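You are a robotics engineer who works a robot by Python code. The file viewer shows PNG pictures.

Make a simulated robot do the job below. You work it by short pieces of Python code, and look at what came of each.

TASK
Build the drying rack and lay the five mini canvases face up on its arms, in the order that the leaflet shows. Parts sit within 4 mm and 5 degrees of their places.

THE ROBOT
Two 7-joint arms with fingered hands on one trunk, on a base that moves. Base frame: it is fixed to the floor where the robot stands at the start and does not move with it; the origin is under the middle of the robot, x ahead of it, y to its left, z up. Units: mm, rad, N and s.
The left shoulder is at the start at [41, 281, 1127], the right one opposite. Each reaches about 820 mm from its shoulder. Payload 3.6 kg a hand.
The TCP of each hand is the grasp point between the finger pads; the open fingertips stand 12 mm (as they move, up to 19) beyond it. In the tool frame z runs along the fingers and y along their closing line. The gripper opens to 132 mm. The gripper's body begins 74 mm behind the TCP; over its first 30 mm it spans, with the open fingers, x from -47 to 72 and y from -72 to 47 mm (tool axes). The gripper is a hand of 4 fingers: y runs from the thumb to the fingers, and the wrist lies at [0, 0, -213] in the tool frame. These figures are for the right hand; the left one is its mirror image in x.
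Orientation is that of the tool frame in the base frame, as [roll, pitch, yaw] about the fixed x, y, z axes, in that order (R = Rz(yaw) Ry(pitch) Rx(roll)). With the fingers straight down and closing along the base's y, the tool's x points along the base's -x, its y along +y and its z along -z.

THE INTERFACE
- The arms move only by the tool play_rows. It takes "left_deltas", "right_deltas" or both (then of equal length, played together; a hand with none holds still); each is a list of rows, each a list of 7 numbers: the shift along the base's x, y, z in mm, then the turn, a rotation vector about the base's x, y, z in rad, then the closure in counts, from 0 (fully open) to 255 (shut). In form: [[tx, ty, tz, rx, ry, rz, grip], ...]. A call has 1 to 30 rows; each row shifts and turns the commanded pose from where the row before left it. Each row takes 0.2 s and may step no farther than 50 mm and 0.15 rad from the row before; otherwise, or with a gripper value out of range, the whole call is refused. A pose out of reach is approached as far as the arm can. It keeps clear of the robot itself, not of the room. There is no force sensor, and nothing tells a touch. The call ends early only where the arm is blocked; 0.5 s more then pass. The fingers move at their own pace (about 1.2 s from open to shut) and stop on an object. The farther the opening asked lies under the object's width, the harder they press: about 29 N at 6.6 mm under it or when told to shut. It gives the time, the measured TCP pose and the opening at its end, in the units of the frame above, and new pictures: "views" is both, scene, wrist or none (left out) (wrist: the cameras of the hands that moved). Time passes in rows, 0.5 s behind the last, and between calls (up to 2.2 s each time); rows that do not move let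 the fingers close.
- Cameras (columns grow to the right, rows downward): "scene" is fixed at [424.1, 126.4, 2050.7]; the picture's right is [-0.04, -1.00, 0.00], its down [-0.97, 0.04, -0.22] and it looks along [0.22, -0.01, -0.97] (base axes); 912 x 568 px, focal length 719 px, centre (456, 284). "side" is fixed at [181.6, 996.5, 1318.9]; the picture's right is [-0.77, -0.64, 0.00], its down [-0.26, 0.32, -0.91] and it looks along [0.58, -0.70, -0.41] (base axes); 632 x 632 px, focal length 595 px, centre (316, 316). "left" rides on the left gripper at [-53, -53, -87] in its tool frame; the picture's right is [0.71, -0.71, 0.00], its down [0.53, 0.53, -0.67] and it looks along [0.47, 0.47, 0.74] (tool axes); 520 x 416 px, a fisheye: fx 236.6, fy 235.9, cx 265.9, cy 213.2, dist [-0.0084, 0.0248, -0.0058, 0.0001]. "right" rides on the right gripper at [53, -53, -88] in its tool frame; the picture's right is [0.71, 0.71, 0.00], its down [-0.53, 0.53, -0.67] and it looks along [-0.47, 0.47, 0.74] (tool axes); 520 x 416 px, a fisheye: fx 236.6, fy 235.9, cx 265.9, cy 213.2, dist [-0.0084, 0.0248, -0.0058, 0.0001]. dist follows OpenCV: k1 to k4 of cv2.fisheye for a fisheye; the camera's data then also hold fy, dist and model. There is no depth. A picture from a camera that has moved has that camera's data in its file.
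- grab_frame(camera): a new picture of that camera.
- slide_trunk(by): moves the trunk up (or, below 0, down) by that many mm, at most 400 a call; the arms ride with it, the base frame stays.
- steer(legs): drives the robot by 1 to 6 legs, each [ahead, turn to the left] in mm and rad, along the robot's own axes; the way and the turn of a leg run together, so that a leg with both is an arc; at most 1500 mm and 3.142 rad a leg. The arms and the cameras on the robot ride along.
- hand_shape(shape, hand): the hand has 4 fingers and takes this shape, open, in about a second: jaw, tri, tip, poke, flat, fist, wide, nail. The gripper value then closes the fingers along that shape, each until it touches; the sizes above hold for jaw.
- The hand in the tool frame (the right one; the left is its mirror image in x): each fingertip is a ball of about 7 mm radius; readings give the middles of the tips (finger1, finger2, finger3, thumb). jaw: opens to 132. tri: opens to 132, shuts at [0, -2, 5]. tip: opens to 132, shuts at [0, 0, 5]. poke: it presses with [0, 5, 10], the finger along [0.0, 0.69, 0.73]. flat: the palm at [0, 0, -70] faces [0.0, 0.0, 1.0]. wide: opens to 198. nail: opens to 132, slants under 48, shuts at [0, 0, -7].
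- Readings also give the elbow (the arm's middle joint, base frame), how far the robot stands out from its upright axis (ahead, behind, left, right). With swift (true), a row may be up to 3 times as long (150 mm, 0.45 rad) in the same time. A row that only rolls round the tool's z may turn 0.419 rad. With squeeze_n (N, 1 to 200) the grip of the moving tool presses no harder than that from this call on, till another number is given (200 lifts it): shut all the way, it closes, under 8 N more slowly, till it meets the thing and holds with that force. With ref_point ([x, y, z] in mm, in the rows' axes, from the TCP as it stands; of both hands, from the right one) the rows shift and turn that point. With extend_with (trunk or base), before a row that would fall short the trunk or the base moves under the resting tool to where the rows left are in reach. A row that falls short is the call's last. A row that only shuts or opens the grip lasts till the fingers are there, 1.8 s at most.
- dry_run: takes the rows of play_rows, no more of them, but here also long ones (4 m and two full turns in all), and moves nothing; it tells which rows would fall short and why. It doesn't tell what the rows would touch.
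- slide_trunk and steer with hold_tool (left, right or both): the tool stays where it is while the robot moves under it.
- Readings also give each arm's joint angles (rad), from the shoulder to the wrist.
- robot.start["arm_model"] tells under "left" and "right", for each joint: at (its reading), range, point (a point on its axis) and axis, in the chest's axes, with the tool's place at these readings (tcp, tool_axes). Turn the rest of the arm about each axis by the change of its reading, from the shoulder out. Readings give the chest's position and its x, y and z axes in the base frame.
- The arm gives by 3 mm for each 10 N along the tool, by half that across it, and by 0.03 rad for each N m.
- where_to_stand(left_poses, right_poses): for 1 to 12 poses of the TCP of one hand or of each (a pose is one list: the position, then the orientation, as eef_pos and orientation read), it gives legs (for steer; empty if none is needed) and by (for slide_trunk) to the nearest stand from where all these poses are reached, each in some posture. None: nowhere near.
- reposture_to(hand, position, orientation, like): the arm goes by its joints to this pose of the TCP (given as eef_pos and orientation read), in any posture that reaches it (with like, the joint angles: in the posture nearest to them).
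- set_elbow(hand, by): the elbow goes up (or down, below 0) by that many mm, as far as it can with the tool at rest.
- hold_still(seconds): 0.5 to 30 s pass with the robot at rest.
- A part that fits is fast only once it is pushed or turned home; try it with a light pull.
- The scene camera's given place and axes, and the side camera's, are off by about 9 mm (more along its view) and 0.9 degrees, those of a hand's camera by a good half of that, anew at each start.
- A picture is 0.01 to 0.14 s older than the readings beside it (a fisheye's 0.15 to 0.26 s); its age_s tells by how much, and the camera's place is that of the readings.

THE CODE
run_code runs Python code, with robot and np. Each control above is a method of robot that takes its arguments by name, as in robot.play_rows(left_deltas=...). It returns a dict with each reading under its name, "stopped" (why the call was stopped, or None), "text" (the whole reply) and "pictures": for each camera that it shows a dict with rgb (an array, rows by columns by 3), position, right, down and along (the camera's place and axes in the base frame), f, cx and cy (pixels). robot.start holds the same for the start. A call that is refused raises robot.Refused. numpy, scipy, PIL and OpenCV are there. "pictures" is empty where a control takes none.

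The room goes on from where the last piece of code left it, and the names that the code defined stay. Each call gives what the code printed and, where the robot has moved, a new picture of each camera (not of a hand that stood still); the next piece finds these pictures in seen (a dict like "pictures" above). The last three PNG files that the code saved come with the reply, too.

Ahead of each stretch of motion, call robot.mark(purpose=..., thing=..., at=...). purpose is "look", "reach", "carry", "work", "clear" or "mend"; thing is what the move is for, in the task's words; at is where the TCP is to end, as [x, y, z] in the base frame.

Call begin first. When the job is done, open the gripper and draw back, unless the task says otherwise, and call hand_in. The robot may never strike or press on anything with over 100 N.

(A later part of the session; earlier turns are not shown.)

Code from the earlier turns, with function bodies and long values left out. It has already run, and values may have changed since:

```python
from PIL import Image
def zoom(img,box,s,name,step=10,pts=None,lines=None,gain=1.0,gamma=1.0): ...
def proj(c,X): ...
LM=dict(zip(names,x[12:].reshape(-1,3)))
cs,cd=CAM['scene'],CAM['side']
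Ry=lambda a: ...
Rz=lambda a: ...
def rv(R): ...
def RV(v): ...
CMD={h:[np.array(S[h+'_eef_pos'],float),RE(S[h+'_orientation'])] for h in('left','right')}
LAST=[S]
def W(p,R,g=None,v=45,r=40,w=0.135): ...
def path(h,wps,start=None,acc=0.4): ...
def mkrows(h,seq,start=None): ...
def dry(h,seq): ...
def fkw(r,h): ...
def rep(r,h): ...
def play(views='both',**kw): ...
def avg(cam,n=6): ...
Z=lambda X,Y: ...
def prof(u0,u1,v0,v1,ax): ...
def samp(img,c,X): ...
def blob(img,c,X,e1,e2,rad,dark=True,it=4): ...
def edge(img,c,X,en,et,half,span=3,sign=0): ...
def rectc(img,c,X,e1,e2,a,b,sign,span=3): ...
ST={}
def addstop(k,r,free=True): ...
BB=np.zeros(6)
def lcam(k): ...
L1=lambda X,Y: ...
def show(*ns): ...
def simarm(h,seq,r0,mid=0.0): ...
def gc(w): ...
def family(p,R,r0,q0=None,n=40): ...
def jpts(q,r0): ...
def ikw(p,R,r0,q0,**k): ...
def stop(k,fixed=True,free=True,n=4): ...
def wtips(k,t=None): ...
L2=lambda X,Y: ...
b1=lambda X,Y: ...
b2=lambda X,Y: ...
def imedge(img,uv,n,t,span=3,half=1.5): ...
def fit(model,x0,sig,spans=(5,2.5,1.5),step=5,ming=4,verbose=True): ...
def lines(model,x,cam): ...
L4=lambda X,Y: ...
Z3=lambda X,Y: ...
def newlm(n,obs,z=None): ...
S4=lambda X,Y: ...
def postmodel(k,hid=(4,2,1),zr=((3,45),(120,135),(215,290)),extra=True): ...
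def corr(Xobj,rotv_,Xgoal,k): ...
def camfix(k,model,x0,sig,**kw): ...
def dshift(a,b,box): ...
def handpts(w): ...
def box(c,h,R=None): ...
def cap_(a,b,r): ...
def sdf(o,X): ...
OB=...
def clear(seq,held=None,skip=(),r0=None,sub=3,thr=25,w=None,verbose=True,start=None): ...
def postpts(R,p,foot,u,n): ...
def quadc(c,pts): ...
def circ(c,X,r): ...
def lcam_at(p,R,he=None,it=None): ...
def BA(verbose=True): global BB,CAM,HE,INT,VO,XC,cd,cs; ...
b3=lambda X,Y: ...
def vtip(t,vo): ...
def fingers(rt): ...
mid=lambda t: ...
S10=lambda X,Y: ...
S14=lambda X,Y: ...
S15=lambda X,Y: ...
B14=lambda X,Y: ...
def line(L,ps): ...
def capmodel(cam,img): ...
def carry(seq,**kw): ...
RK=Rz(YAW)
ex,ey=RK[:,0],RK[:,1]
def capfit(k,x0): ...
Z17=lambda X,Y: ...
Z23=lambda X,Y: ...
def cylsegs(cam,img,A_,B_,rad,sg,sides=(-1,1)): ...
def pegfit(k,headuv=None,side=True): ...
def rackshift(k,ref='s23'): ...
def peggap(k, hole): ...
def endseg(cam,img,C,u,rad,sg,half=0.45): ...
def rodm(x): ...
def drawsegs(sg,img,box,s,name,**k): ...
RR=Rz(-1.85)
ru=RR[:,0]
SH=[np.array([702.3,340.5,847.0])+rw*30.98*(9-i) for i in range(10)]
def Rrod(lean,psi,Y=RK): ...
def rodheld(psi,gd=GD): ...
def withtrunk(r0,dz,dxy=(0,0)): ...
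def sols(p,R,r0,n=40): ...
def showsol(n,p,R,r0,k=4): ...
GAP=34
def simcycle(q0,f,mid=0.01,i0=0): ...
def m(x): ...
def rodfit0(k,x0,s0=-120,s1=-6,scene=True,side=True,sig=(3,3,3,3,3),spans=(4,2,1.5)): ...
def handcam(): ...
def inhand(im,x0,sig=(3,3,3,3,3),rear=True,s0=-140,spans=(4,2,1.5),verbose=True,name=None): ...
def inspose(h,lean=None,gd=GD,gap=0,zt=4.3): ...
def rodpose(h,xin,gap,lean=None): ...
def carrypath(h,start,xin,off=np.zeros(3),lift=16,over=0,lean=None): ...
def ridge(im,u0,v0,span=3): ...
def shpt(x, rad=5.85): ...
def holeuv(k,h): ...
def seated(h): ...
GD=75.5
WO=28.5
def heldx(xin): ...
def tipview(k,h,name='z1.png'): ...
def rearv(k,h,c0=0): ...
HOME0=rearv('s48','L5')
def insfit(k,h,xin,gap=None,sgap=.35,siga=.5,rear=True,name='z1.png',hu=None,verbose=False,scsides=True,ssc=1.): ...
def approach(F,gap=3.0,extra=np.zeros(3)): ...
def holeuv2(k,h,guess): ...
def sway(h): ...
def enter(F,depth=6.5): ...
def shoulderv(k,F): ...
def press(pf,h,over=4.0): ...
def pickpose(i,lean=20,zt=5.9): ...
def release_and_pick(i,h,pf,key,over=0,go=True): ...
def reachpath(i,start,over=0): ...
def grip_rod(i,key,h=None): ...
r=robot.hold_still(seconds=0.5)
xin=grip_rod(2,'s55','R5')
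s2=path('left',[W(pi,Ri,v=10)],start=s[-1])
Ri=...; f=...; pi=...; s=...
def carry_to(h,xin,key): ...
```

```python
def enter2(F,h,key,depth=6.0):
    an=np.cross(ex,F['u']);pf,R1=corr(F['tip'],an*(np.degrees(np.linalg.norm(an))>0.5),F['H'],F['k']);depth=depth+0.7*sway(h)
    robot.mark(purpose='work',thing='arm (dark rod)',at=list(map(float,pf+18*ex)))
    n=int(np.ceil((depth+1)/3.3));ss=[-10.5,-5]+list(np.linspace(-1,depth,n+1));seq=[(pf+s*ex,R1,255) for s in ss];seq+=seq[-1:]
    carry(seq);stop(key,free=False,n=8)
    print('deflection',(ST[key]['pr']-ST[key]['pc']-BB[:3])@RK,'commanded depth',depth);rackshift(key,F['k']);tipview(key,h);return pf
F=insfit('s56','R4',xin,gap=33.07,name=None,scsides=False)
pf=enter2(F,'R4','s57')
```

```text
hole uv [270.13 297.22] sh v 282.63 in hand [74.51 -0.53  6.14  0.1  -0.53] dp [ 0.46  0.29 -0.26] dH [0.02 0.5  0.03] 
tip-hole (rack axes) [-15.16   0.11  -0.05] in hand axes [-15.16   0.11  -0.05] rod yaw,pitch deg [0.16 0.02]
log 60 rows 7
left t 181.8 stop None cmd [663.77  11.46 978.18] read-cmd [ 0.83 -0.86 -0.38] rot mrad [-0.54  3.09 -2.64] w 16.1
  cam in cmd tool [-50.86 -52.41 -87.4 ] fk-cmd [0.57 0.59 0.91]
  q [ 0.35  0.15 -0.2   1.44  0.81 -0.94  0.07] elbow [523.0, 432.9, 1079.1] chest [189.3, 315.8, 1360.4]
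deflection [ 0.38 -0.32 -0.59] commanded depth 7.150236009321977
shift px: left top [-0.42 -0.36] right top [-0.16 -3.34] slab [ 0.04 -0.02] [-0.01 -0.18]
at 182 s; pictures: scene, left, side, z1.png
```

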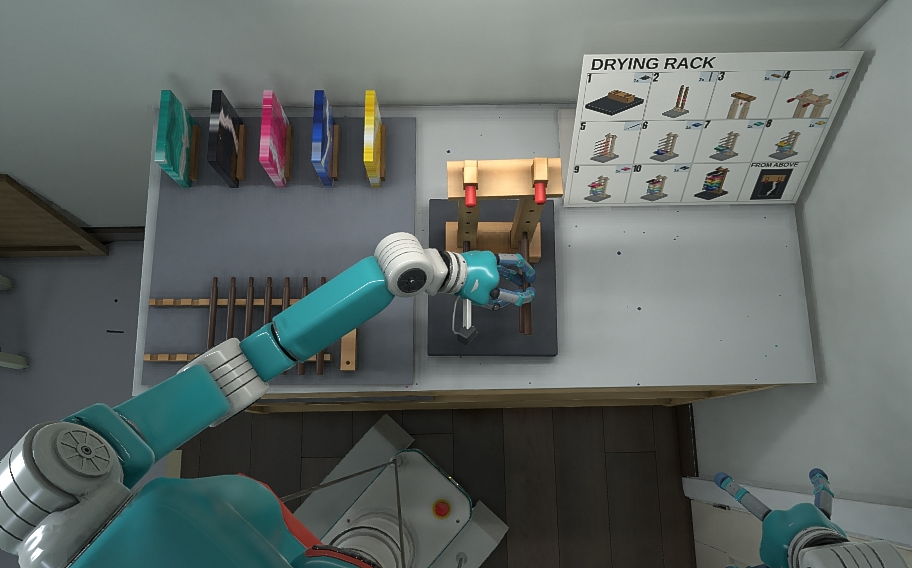

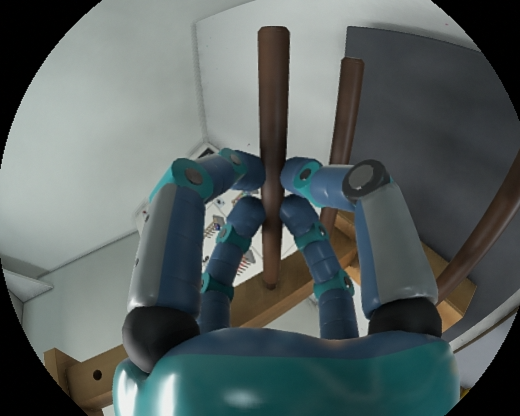

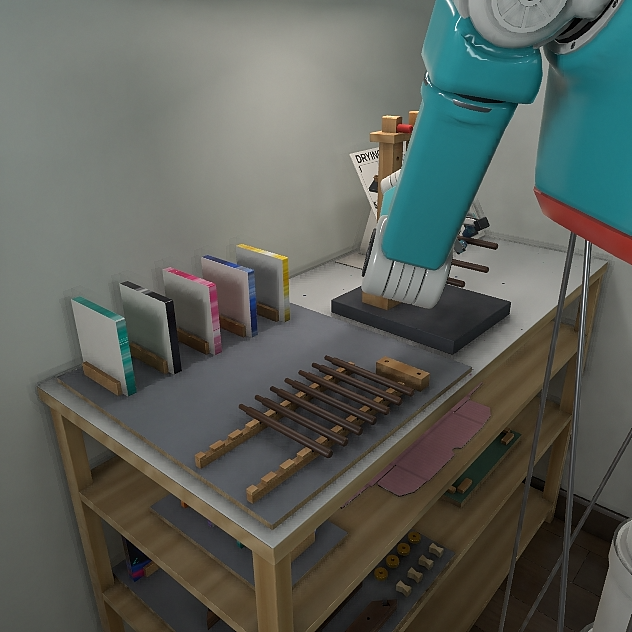

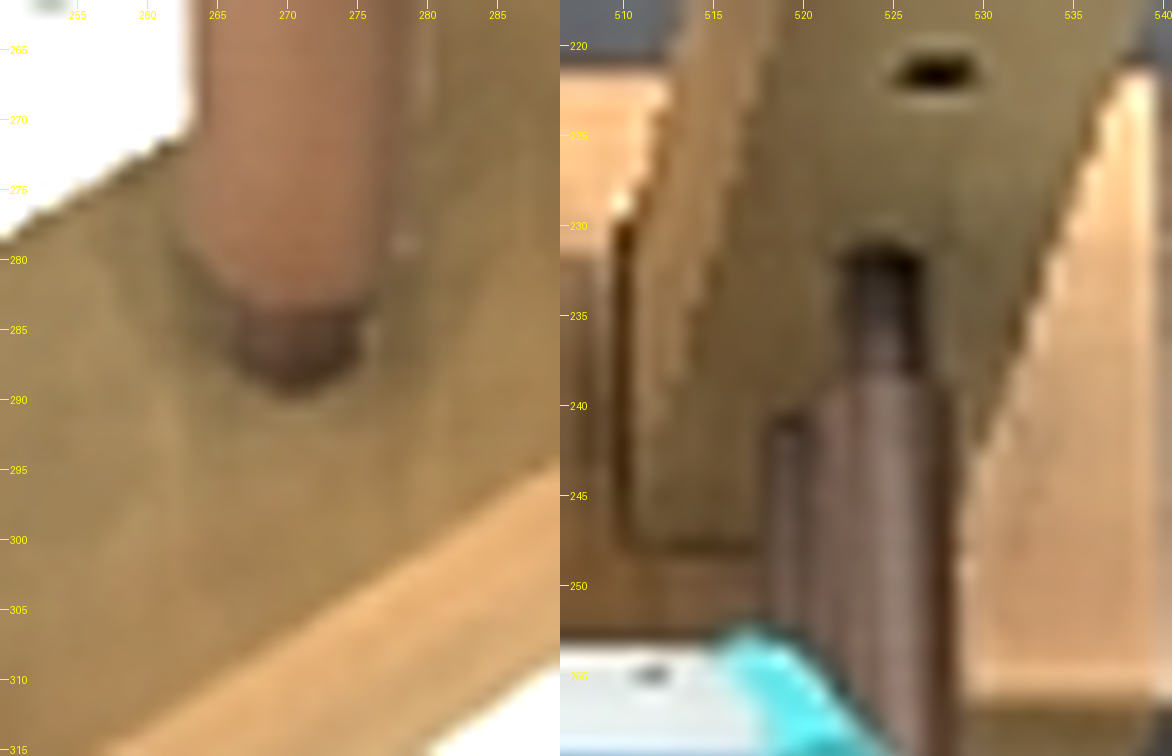

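```python
def press_check(pf,h,key,ref):
    r=press(pf,h);c,im=stop(key,free=False,n=8)
    print('deflection',(ST[key]['pr']-ST[key]['pc']-BB[:3])@RK);rackshift(key,ref);tipview(key,h)
    print('axial slip: a =',inhand(im,F['x'][:5],sig=(2,.5,.3,.5,.3),verbose=False)[0].round(2),'was',F['x'][0].round(2))
press_check(pf,'R4','s58','s56')
```

```text
log 61 rows 11
left t 184.5 stop None cmd [671.76  11.16 978.18] read-cmd [ 1.54 -0.36  0.22] rot mrad [-0.54  3.09 -2.64] w 16.0
  cam in cmd tool [-50.19 -50.61 -86.96] fk-cmd [2.04 0.88 1.79]
  q [ 0.37  0.17 -0.19  1.41  0.83 -0.94  0.06] elbow [529.2, 429.7, 1084.8] chest [189.6, 315.8, 1360.4]
deflection [1.07 0.22 0.01]
shift px: left top [-0.37  0.05] right top [-0.22 -2.97] slab [ 0.05 -0.07] [-0.01 -0.17]
axial slip: a = 73.06 was 74.51
at 184 s; pictures: scene, left, side, z1.png
```

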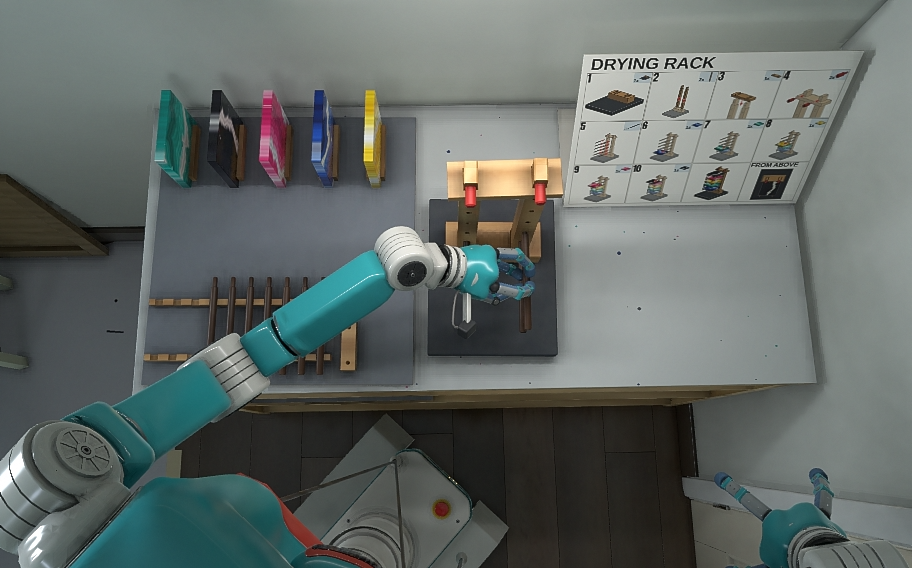

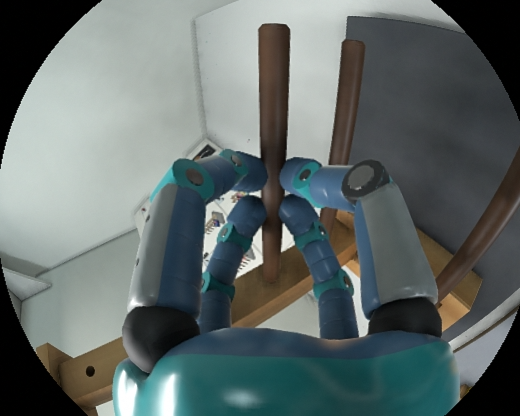

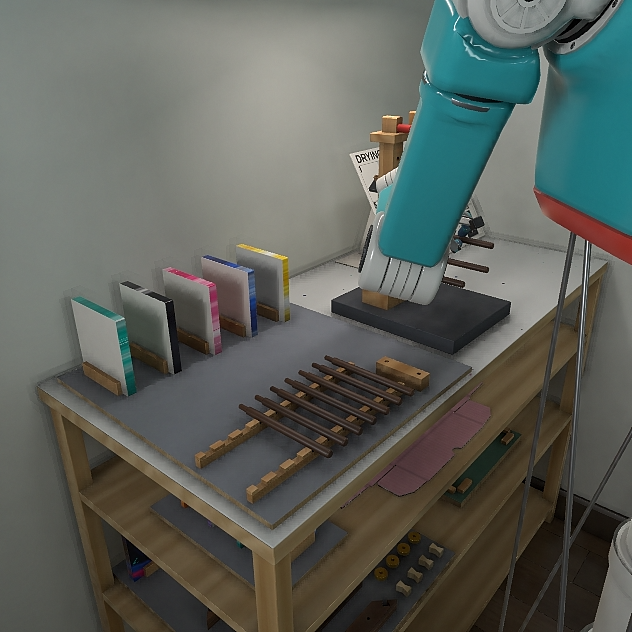

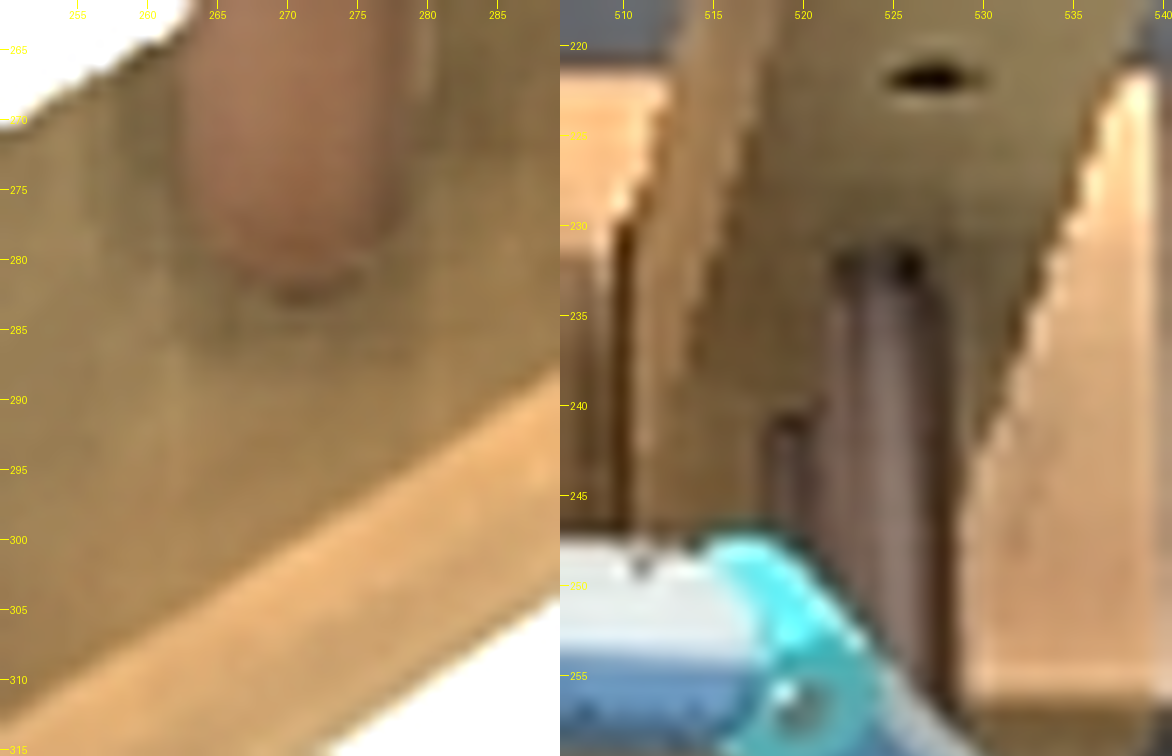

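```python
pf=pf+1.45*ex;R0=CMD['left'][1].copy();s1=18+sway('R4')+5.5
robot.mark(purpose='work',thing='arm (dark rod)',at=list(map(float,pf+18*ex)))
s0=(CMD['left'][0]-pf)@ex
seq=[(pf+s*ex,R0,255) for s in (s0+1,18,21.5,s1-1,s1,s1)]
r=carry(seq,squeeze_n=12);c,im=stop('s59',free=False,n=8)
print('deflection',(ST['s59']['pr']-ST['s59']['pc']-BB[:3])@RK,'chest',np.array(r['chest position'])-ST['s58']['r']['chest position']);rackshift('s59','s56');tipview('s59','R4')
print(inhand(im,F['x'][:5]-[1.4,0,0,0,0],sig=(2,.5,.5,.5,.5),verbose=False))
```

```text
log 62 rows 6
left t 186.2 stop None cmd [683.2   10.72 978.18] read-cmd [-5.7  -0.62 -0.08] rot mrad [ -1.82   9.17 -10.82] w 16.0
  cam in cmd tool [-57.48 -56.4  -87.5 ] fk-cmd [-7.44 -1.2   1.32]
  q [ 0.39  0.17 -0.19  1.38  0.86 -0.94  0.04] elbow [537.2, 428.6, 1085.0] chest [187.6, 315.0, 1360.9]
deflection [-6.15 -0.32 -0.29] chest [-2.  -0.8  0.5]
shift px: left top [-0.15 -1.25] right top [ 0.1  -4.19] slab [ 0.06 -0.16] [-0.01 -0.12]
[72.07 -0.53  8.06  0.44 -0.83]
at 186 s; pictures: scene, side, z1.png
```

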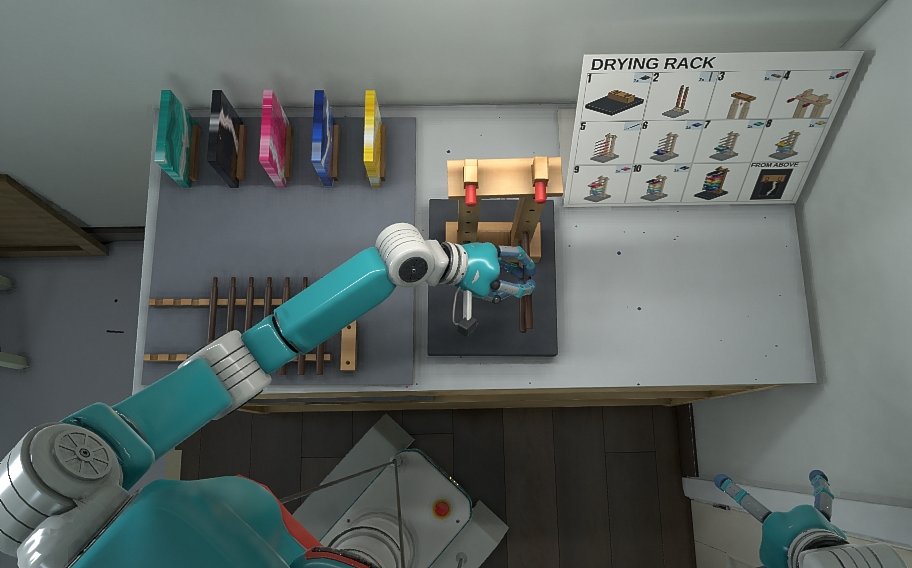

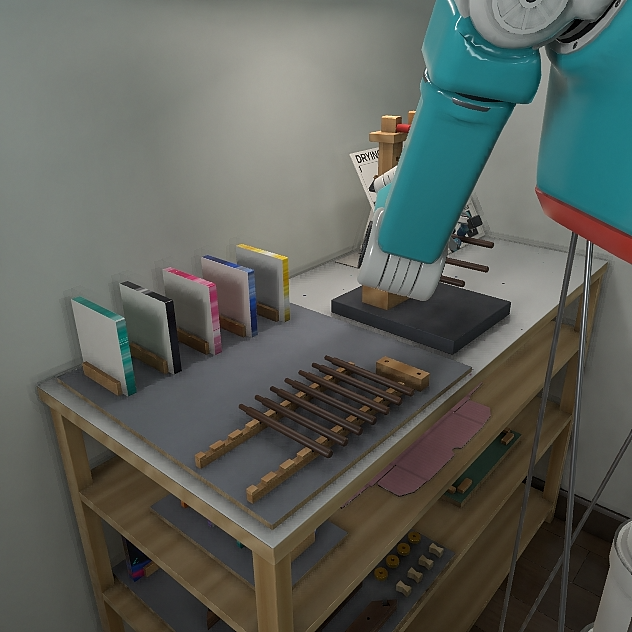

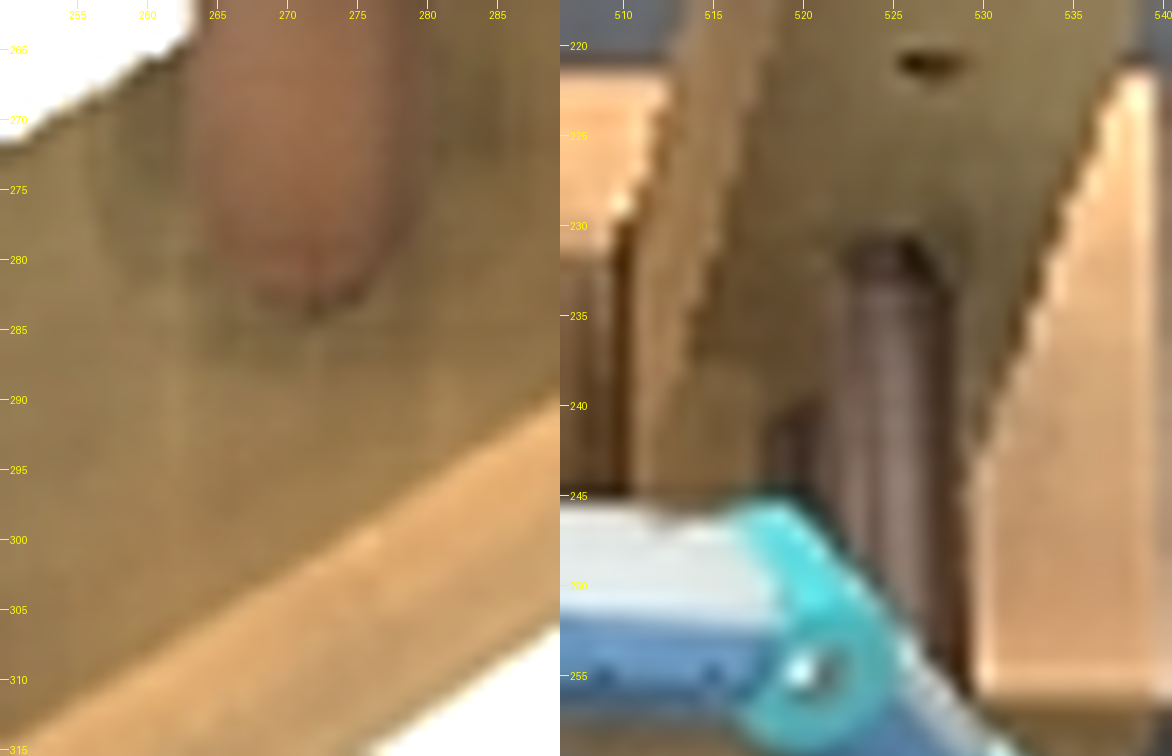

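```python
for k in('s57','s58','s59'):
    sc=ST[k]['sc'].astype(float);print(k,(sc[322:340,526:529,0]-sc[322:340,526:529,2]).mean(1).round(),'R5',(sc[326:338,519:521,0]-sc[326:338,519:521,2]).mean(1).round())
print(proj(cs,LM['R4']-149.6*ex+[0,0,-4.8]),proj(cs,LM['R5']-149.6*ex+[0,0,-4.8]))
A=[np.array(zoom(ST[k]['sc'],(508,215,542,342),8,None,step=10,gain=1.6)) for k in('s57','s58','s59')]
Image.fromarray(np.concatenate(A,1)).save('z1.png')
A=[np.array(zoom(ST[k]['img'],(225,10,370,310),2.8,None,step=20,gain=1.2)) for k in('s57','s58','s59')]
Image.fromarray(np.concatenate(A,1)).save('z2.png')
A=[np.array(zoom(ST[k]['sd'],(430,225,510,295),6,None,step=10,gain=1.5)) for k in('s57','s58','s59')]
Image.fromarray(np.concatenate(A,1)).save('z3.png')
for k in('s57','s58','s59'): print(inhand(ST[k]['img'],F['x'][:5]-[1.4,0,0,0,0],sig=(2,.5,.5,.5,.5),verbose=False),ST[k]['tips'].round(1).tolist())
```

```text
s57 [24. 23. 24. 25. 24. 25. 25. 25. 25. 24. 24. 21. 13.  3. -4. -6. -6. -6.] R5 [ 9.  9.  9. 10. 10.  8.  2. -3. -6. -6. -6. -6.]
s58 [25. 25. 25. 24. 24. 23. 20. 13.  5. -1. -4. -6. -6. -7. -7. -6. -6. -6.] R5 [ 9. 10. 10. 10. 10.  6.  1. -4. -6. -6. -7. -6.]
s59 [23. 23. 23. 23. 22. 20. 15.  8.  1. -2. -5. -7. -7. -6. -6. -6. -6. -7.] R5 [10. 11. 12. 12. 10.  6. -0. -4. -6. -6. -7. -7.]
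[525.64 327.84] [522.53 332.86]
[74.11 -0.53  6.84  0.11 -0.06] [[-14.4, -0.6, 4.0], [0.1, 14.7, 4.9], [13.3, 0.0, 2.9], [0.1, -13.7, 4.5]]
[73.06 -0.44  7.56  0.04 -0.19] [[-13.4, 0.1, 4.3], [-0.2, 14.8, 4.8], [13.3, -0.3, 5.2], [0.1, -13.7, 4.5]]
[72.07 -0.53  8.06  0.44 -0.83] [[-13.4, 0.1, 4.3], [0.1, 13.5, 4.2], [12.3, 0.2, 3.8], [0.4, -12.2, 4.0]]
at 186 s; pictures: z1.png, z2.png, z3.png
```

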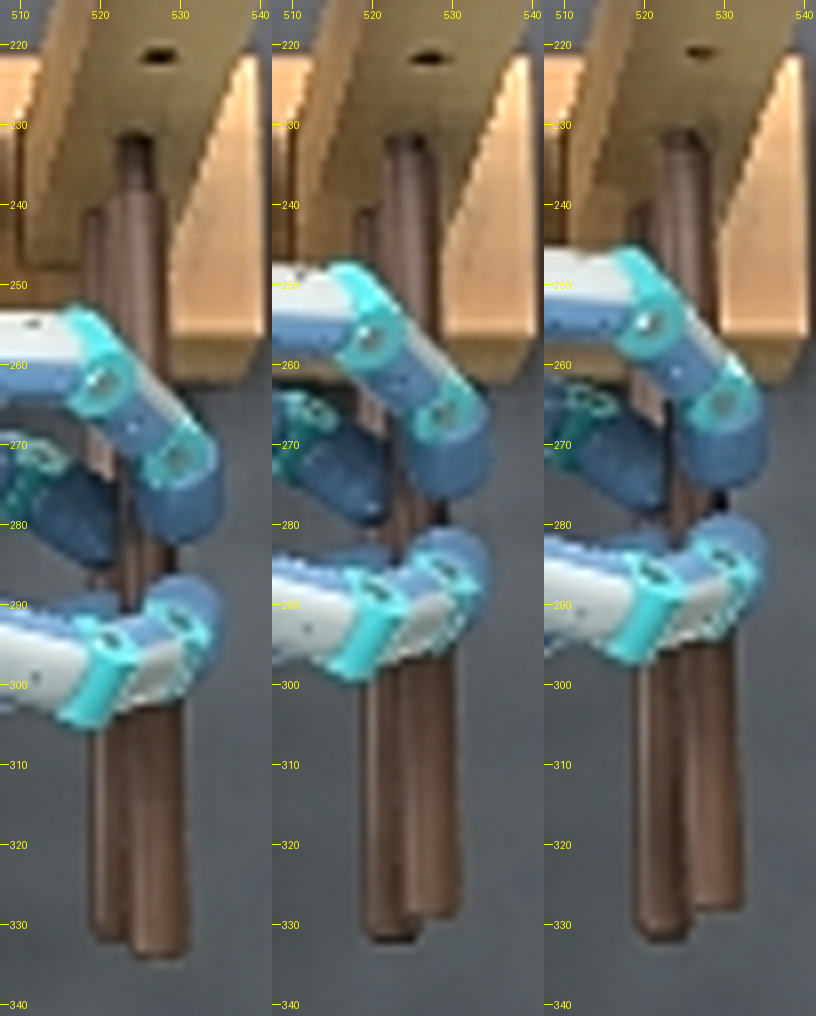

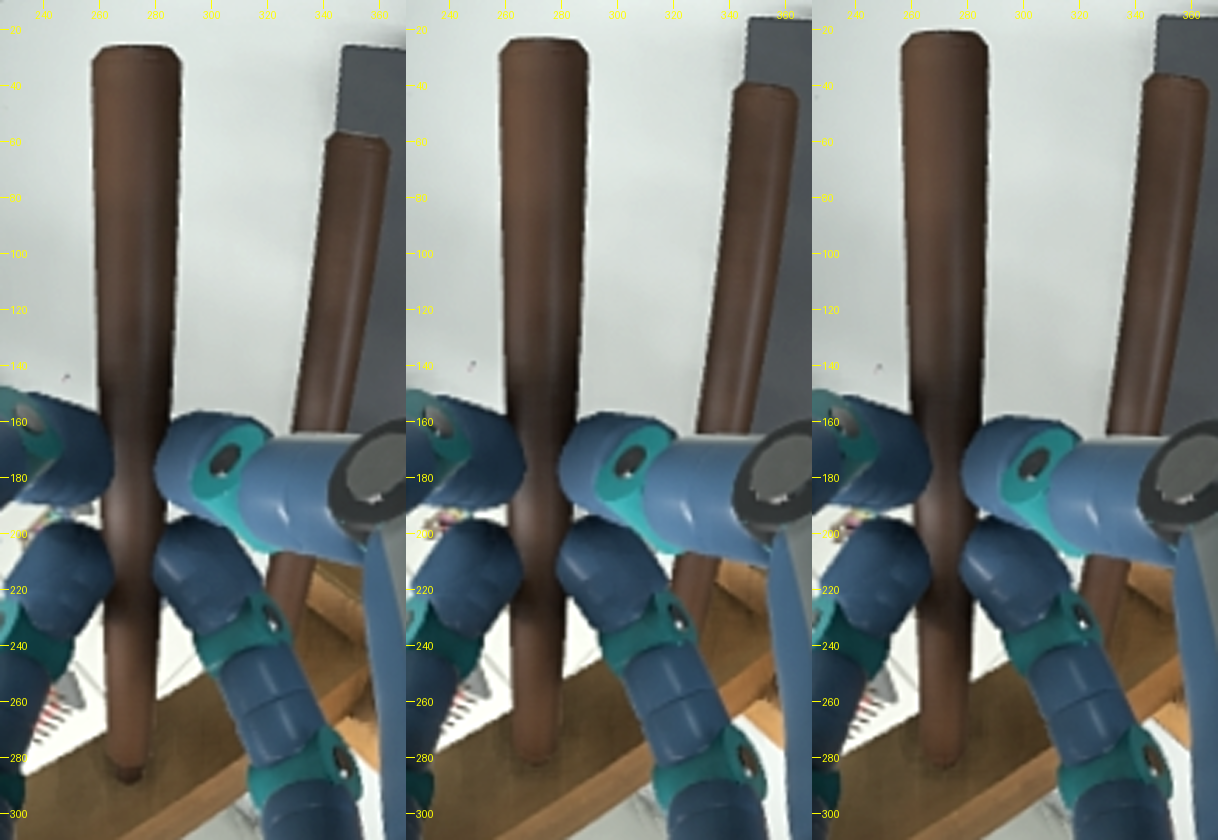

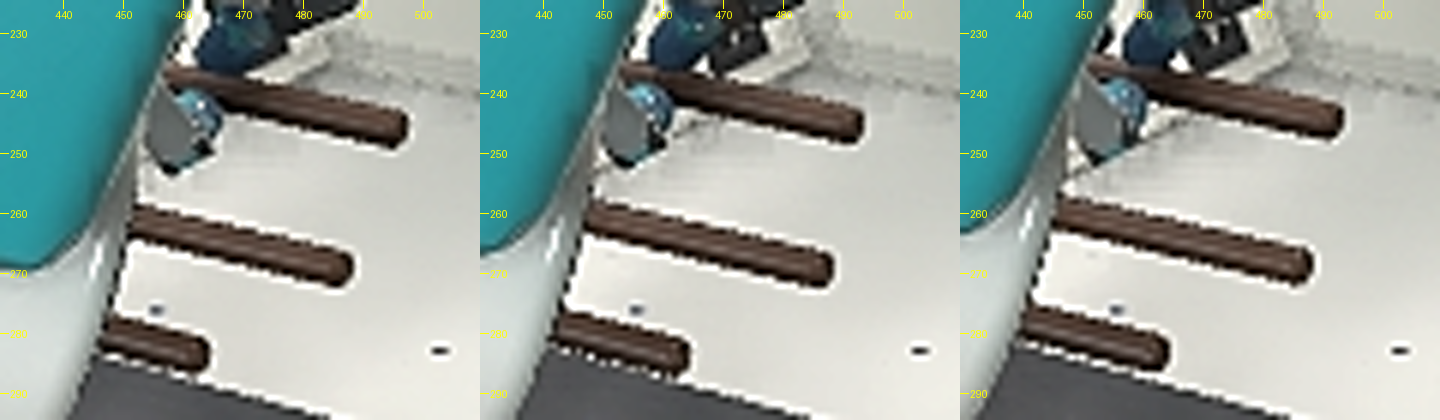

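```python
def armfit(k,h,gap0,s0=-144,s1=-104,sides=(-1,1),hand=False):
    def mm(x):
        u=RK@Rz(x[0])@Ry(x[1])@np.array([1.,0,0]);O=LM[h]+RK@x[3:6];T=lambda s:O+u*(s-x[2])
        return cylsegs(cs,ST[k]['sc'],T(s0),T(s1),5.7,.3,sides)+cylsegs(cd,ST[k]['sd'],T(-144),T(-95),5.9,.2),[]
    return fit(mm,[0,0,gap0,0,0,0],[3,3,.01,.01,.2,.2],spans=(3,2,1.5),step=2,ming=2,verbose=False)[:2]
print('R5 free',armfit('s55','R5',0),'L5 free',armfit('s55','L5',0))
for k,g in(('s57',11),('s58',3),('s59',2.5)): print(k,'R4 yaw,pitch',armfit(k,'R4',g,sides=(-1,)),armfit(k,'R4',g,sides=(1,)),'R5',armfit(k,'R5',-1,sides=(-1,)),armfit(k,'R5',-1,sides=(1,)))
```

```text
R5 free [-0.   -0.42] L5 free [0.28 0.3 ]
s57 R4 yaw,pitch [-1.62  0.37] [ 0.82 -0.5 ] R5 [0.4  0.55] [-1.78  1.42]
s58 R4 yaw,pitch [-1.57  0.15] [ 0.94 -0.72] R5 [0.26 0.49] [-1.7   1.28]
s59 R4 yaw,pitch [ 2.2 -0.7] [ 1.86 -0.58] R5 [0.27 0.89] [-0.78  1.31]
at 186 s; pictures: none, as the robot has not moved
```

```python
p0,R0=CMD['left'][0].copy(),CMD['left'][1].copy();H=LM['R4']+6*ex
dR=RK@Rz(-1.6)@Ry(1.4)@RK.T;p1=H+dR@(p0-H);print(p1-p0)
seq=[((p0+p1)/2-1.5*ex,RV(0.5*rv(dR))@R0,255),(p1-1.5*ex,dR@R0,255),(p1+1*ex,dR@R0,255),(p1+1*ex,dR@R0,255)]
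r=carry(seq);c,im=stop('s60',free=False,n=8);k='s60'
print('deflection',(ST[k]['pr']-ST[k]['pc']-BB[:3])@RK);rackshift(k,'s56');tipview(k,'R4')
print(inhand(im,[72,-.5,8,0,0],sig=(2,.5,.5,.5,.5),verbose=False),armfit(k,'R4',0,sides=(1,)),armfit(k,'R5',-1,sides=(-1,)))
sc=ST[k]['sc'].astype(float);print((sc[320:336,525:528,0]-sc[320:336,525:528,2]).mean(1).round())
```

```text
[0.35 2.02 1.78]
log 63 rows 4
left t 187.5 stop None cmd [684.55  12.7  979.96] read-cmd [-4.35 -0.2   1.44] rot mrad [ 0.4   6.65 -8.39] w 16.1
  cam in cmd tool [-56.26 -54.96 -87.5 ] fk-cmd [-5.05 -0.1   0.43]
  q [ 0.4   0.19 -0.18  1.36  0.91 -0.97  0.01] elbow [539.7, 429.6, 1091.3] chest [188.6, 315.4, 1359.9]
deflection [-4.82  0.15  1.23]
shift px: left top [-0.37 -1.27] right top [-0.16 -4.14] slab [ 0.11 -0.17] [-0.03 -0.17]
[72.06 -0.43 10.06  0.06  1.4 ] [-0.08  0.51] [0.27 0.85]
[25. 25. 25. 24. 24. 20. 15. 10.  8.  6.  5.  2. -2. -5. -6. -7.]
at 187 s; pictures: scene, left, side, z1.png
```

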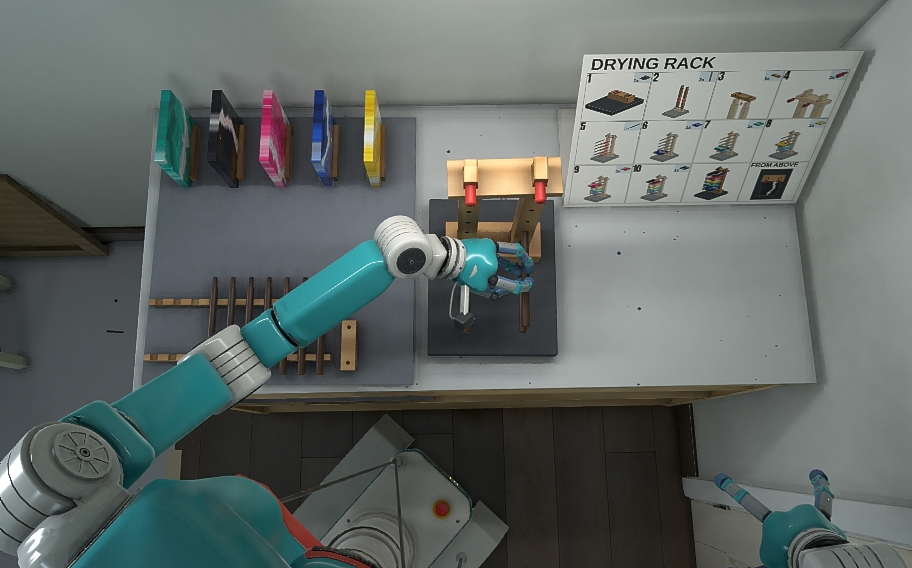

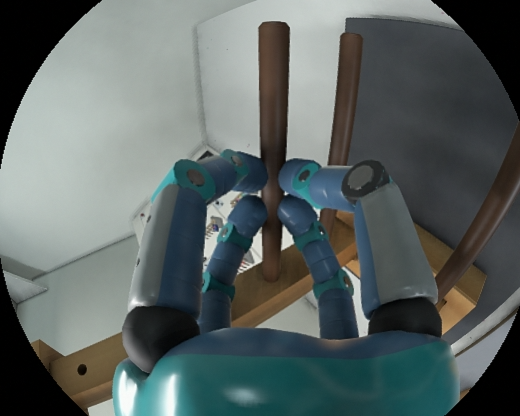

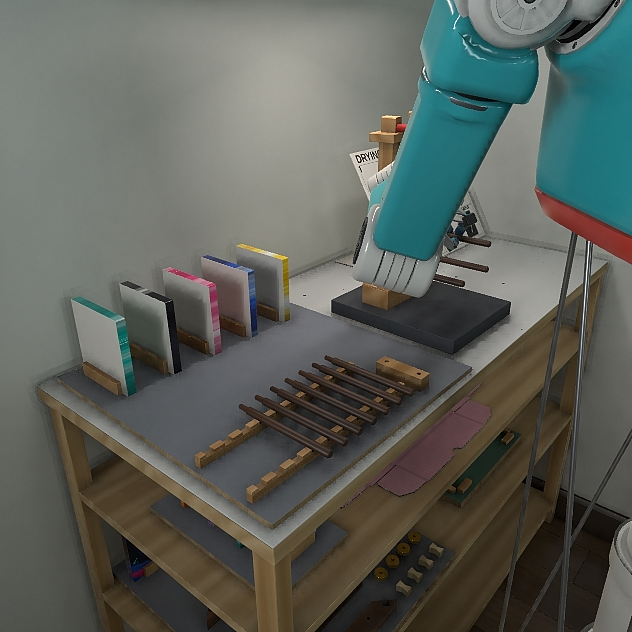

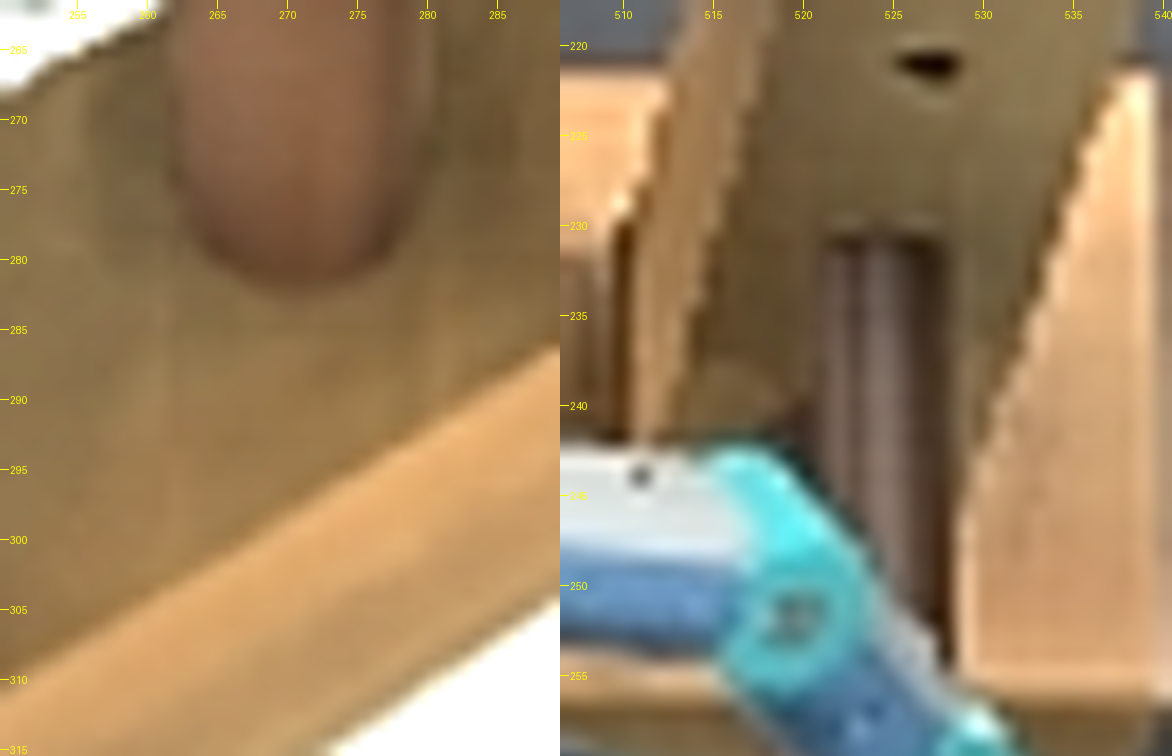

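```python
p0,R0=CMD['left'][0].copy(),CMD['left'][1].copy();H=LM['R4']
dR=RK@Ry(-0.8)@RK.T;p1=H+dR@(p0-H)-9.5*ex
seq=[(p0+(p1-p0)*t,RV(t*rv(dR))@R0,255) for t in(.35,.7,1,1)]
r=carry(seq);c,im=stop('s61',free=False,n=8);k='s61'
print('deflection',(ST[k]['pr']-ST[k]['pc']-BB[:3])@RK);rackshift(k,'s56');tipview(k,'R4')
sc=ST[k]['sc'].astype(float);print((sc[320:336,526:529,0]-sc[320:336,526:529,2]).mean(1).round())
```

```text
log 64 rows 4
left t 188.8 stop None cmd [675.    13.06 979.05] read-cmd [ 1.7  -0.66 -0.35] rot mrad [-0.37  3.25 -3.83] w 16.1
  cam in cmd tool [-50.14 -51.64 -86.94] fk-cmd [1.25 0.3  0.87]
  q [ 0.39  0.18 -0.19  1.39  0.89 -0.96  0.02] elbow [538.3, 430.8, 1088.1] chest [189.7, 315.1, 1360.7]
deflection [ 1.24 -0.08 -0.55]
shift px: left top [-0.25  0.1 ] right top [-0.28 -0.03] slab [ 0.07 -0.12] [0.02 0.02]
[24. 24. 23. 24. 23. 23. 21. 15.  7.  1. -2. -3. -4. -5. -6. -6.]
at 189 s; pictures: scene, side, z1.png
```

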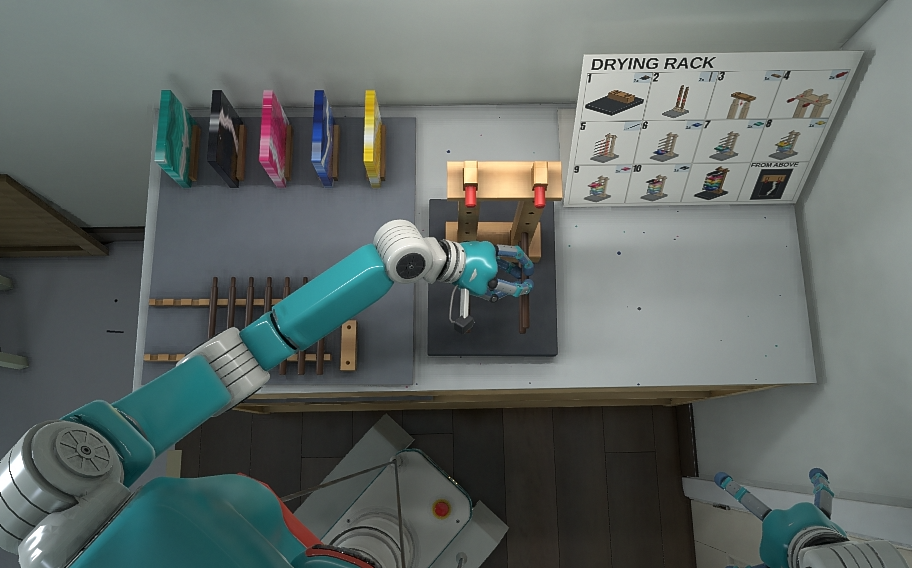

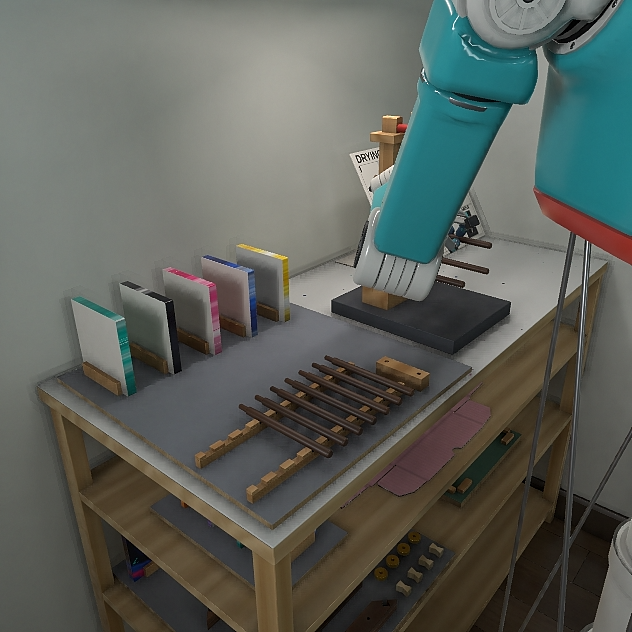

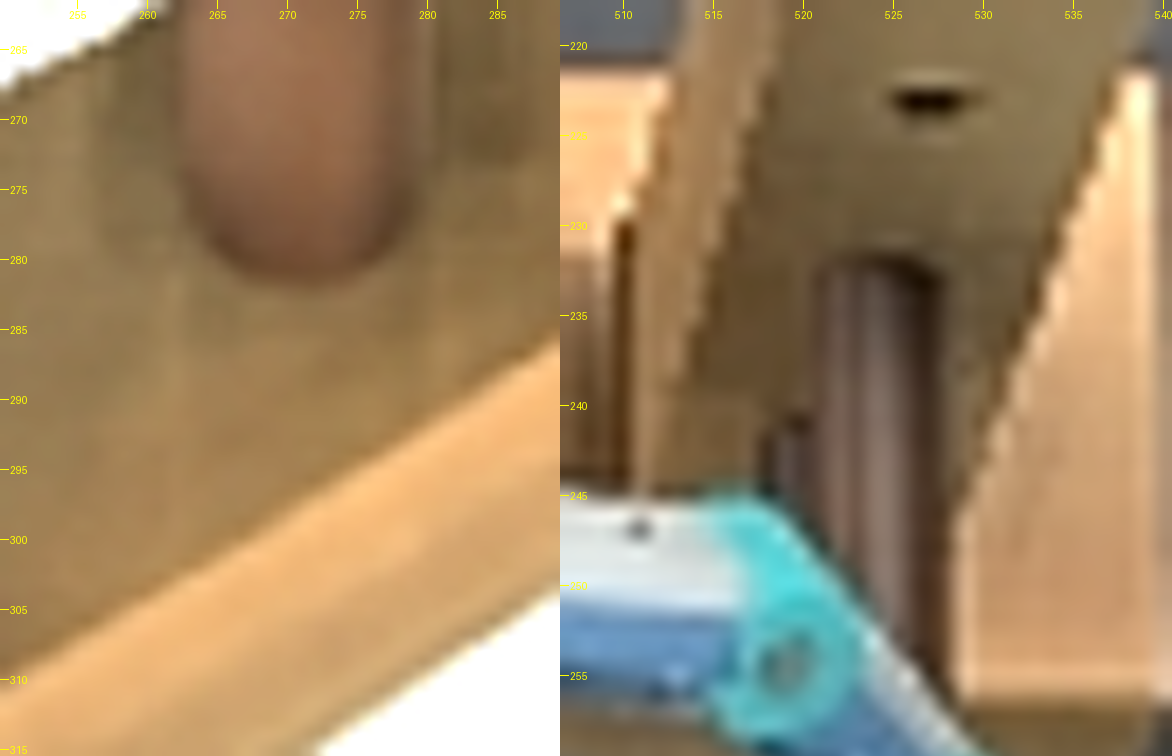

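```python
p0,R0=CMD['left'][0].copy(),CMD['left'][1].copy()
r=carry([(p0-3*ex,R0,255)]*2);c,im=stop('s62',free=False,n=8);k='s62'
print('deflection',(ST[k]['pr']-ST[k]['pc']-BB[:3])@RK);rackshift(k,'s56');tipview(k,'R4')
sc=ST[k]['sc'].astype(float);print((sc[320:336,526:529,0]-sc[320:336,526:529,2]).mean(1).round())
pf=p0-17.6*ex
```

```text
log 65 rows 2
left t 189.7 stop None cmd [672.    13.18 979.05] read-cmd [ 2.2  -0.58 -1.65] rot mrad [ 0.94  0.55 -3.82] w 16.0
  cam in cmd tool [-51.37 -50.57 -86.35] fk-cmd [2.78 0.86 1.27]
  q [ 0.38  0.18 -0.19  1.4   0.88 -0.96  0.03] elbow [532.5, 434.0, 1087.3] chest [190.0, 315.1, 1360.7]
deflection [ 1.74  0.02 -1.85]
shift px: left top [-0.38  1.12] right top [0.02 3.69] slab [ 0.1  -0.08] [0.04 3.35]
[22. 22. 22. 22. 22. 21. 21. 19. 14.  6.  0. -3. -4. -5. -6. -7.]
at 190 s; pictures: scene, side, z1.png
```

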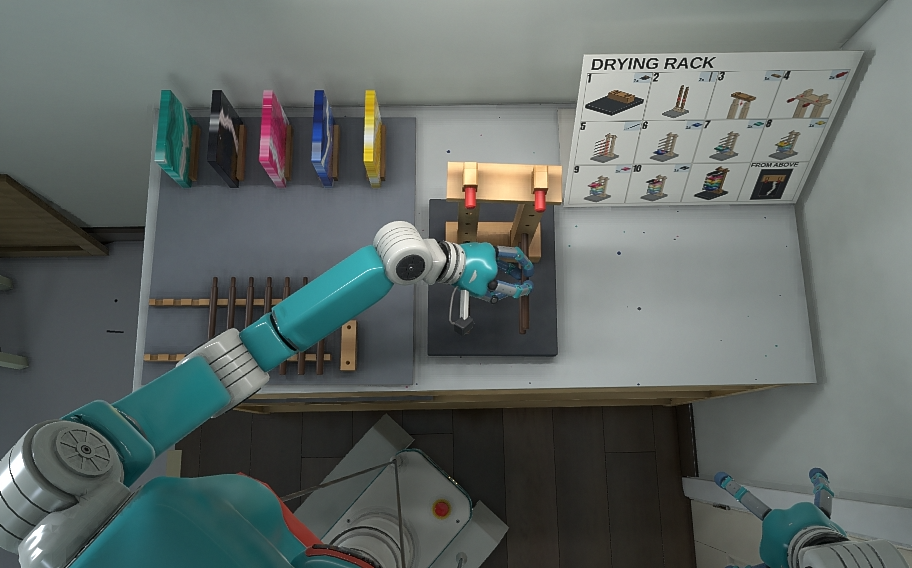

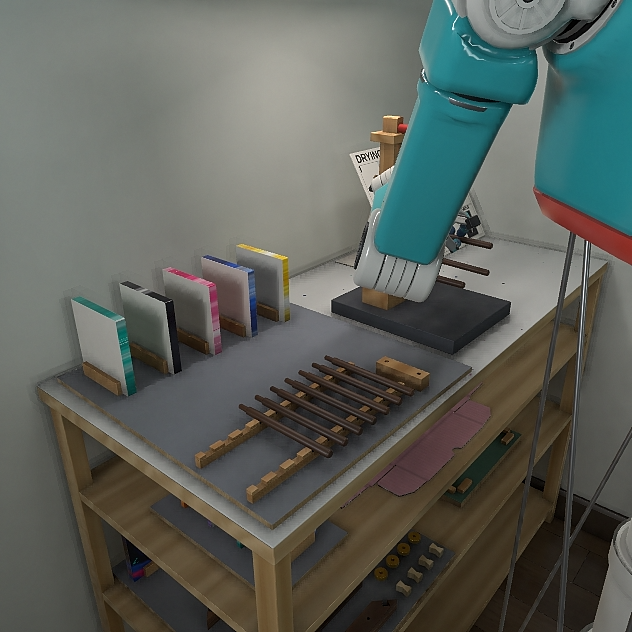

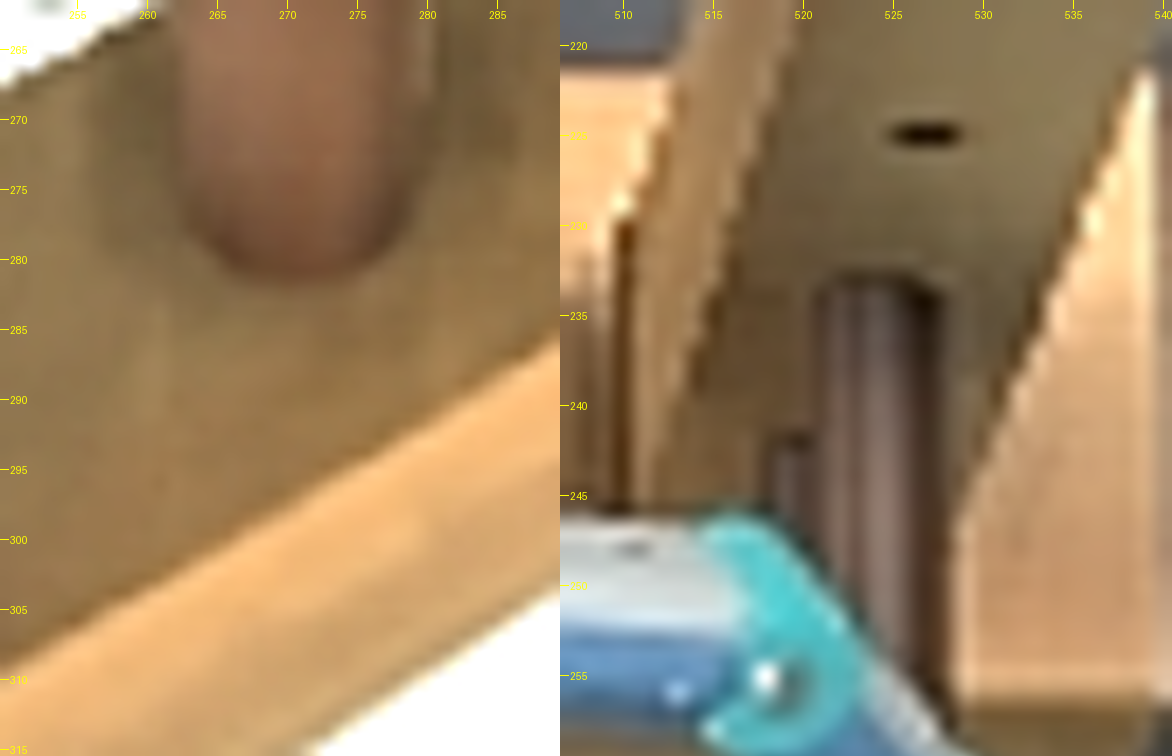

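```python
def pickpose(i,lean=20,zt=5.2):
    R=Rrod(lean,225,RR);return SH[i]-GD*ru-zt*R[:,2]-BB[:3],R
def grip_rod(i,key,h=None):
    im=avg('left',3)['rgb'];x=inhand(im,[GD,0,5.5,0,0],sig=(2,2,2,1,.3),verbose=False);print('before closing',x)
    assert abs(x[1])<1.6 and 4.3<x[2]<6.6,'rod not between the tips as planned'
    r=play(left=[(*CMD['left'],255)],squeeze_n=8);c,im=stop(key,n=6);OB.pop('rod%d'%i)
    x=inhand(im,[x[0],0,5,-.5,0],sig=(2,2,2,1,.5),verbose=False);print('in hand',x)
    rackshift(key,'s44');return x
def release_and_pick(i,h,pn,key,Rn=None):
    seated(h);R0=CMD['left'][1].copy() if Rn is None else Rn
    rel=[(pn,R0,255),(pn,R0,gc(WO))]
    s=reachpath(i,rel[-1])
    f=clear(s,start=rel[-1],skip=('rod%d'%i,'railF','railN','table','arm'+h))
    robot.mark(purpose='clear',thing='arm (dark rod)',at=list(map(float,s[2][0])))
    r=play(left=rel,views='none')
    robot.mark(purpose='reach',thing='arm (dark rod)',at=list(map(float,s[-1][0])))
    r=play(left=s+s[-1:],views='wrist')
    assert not r['stopped'] and 'out of reach' not in r['text'],r['text']
    return grip_rod(i,key,h)
xin=release_and_pick(3,'R4',pf+18.6*ex,'s63')
zoom(ST['s63']['sc'],(440,215,550,345),8,'z1.png',gain=1.3);
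```

```text
rows 17 {('arm', 'cap'): (37.2, 0), ('arm', 'postL'): (43.7, 0), ('hand', 'rod4'): (4.7, 16)} 
 margins [0.43 0.61 2.37 0.41 1.74 0.8  2.77] ikerr 0.0 qend [-0.65  0.8   0.03  1.85  1.09 -0.95 -0.22] elbow [ 434.  765. 1185.]
log 66 rows 2
left t 191.1 stop None cmd [676.    13.03 979.05] read-cmd [2.1  0.37 0.45] rot mrad [ 1.23  1.8  -2.41] w 30.0
  q [ 0.39  0.18 -0.19  1.39  0.89 -0.96  0.02] elbow [536.2, 430.7, 1087.7] chest [189.6, 315.2, 1360.7]
log 67 rows 18
left t 194.8 stop None cmd [632.44 531.03 851.68] read-cmd [ 0.56  0.67 -0.38] rot mrad [-1.06 -1.28 -3.62] w 28.7
  cam in cmd tool [-52.2  -53.41 -87.92] fk-cmd [0.01 0.89 1.91]
  q [-0.63  0.63  0.17  1.85  1.02 -1.12 -0.33] elbow [404.7, 745.3, 1156.0] chest [189.2, 315.6, 1360.3]
before closing [74.27  0.26  9.91  0.17  0.  ]
Traceback (most recent call last):
  File "code136", line 20, in <module>
    xin=release_and_pick(3,'R4',pf+18.6*ex,'s63')
  File "code136", line 19, in release_and_pick
    return grip_rod(i,key,h)
  File "code136", line 5, in grip_rod
    assert abs(x[1])<1.6 and 4.3<x[2]<6.6,'rod not between the tips as planned'
           ^^^^^^^^^^^^^^^^^^^^^^^^^^^^^^
AssertionError: rod not between the tips as planned
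at 195 s; pictures: scene, left, side
```

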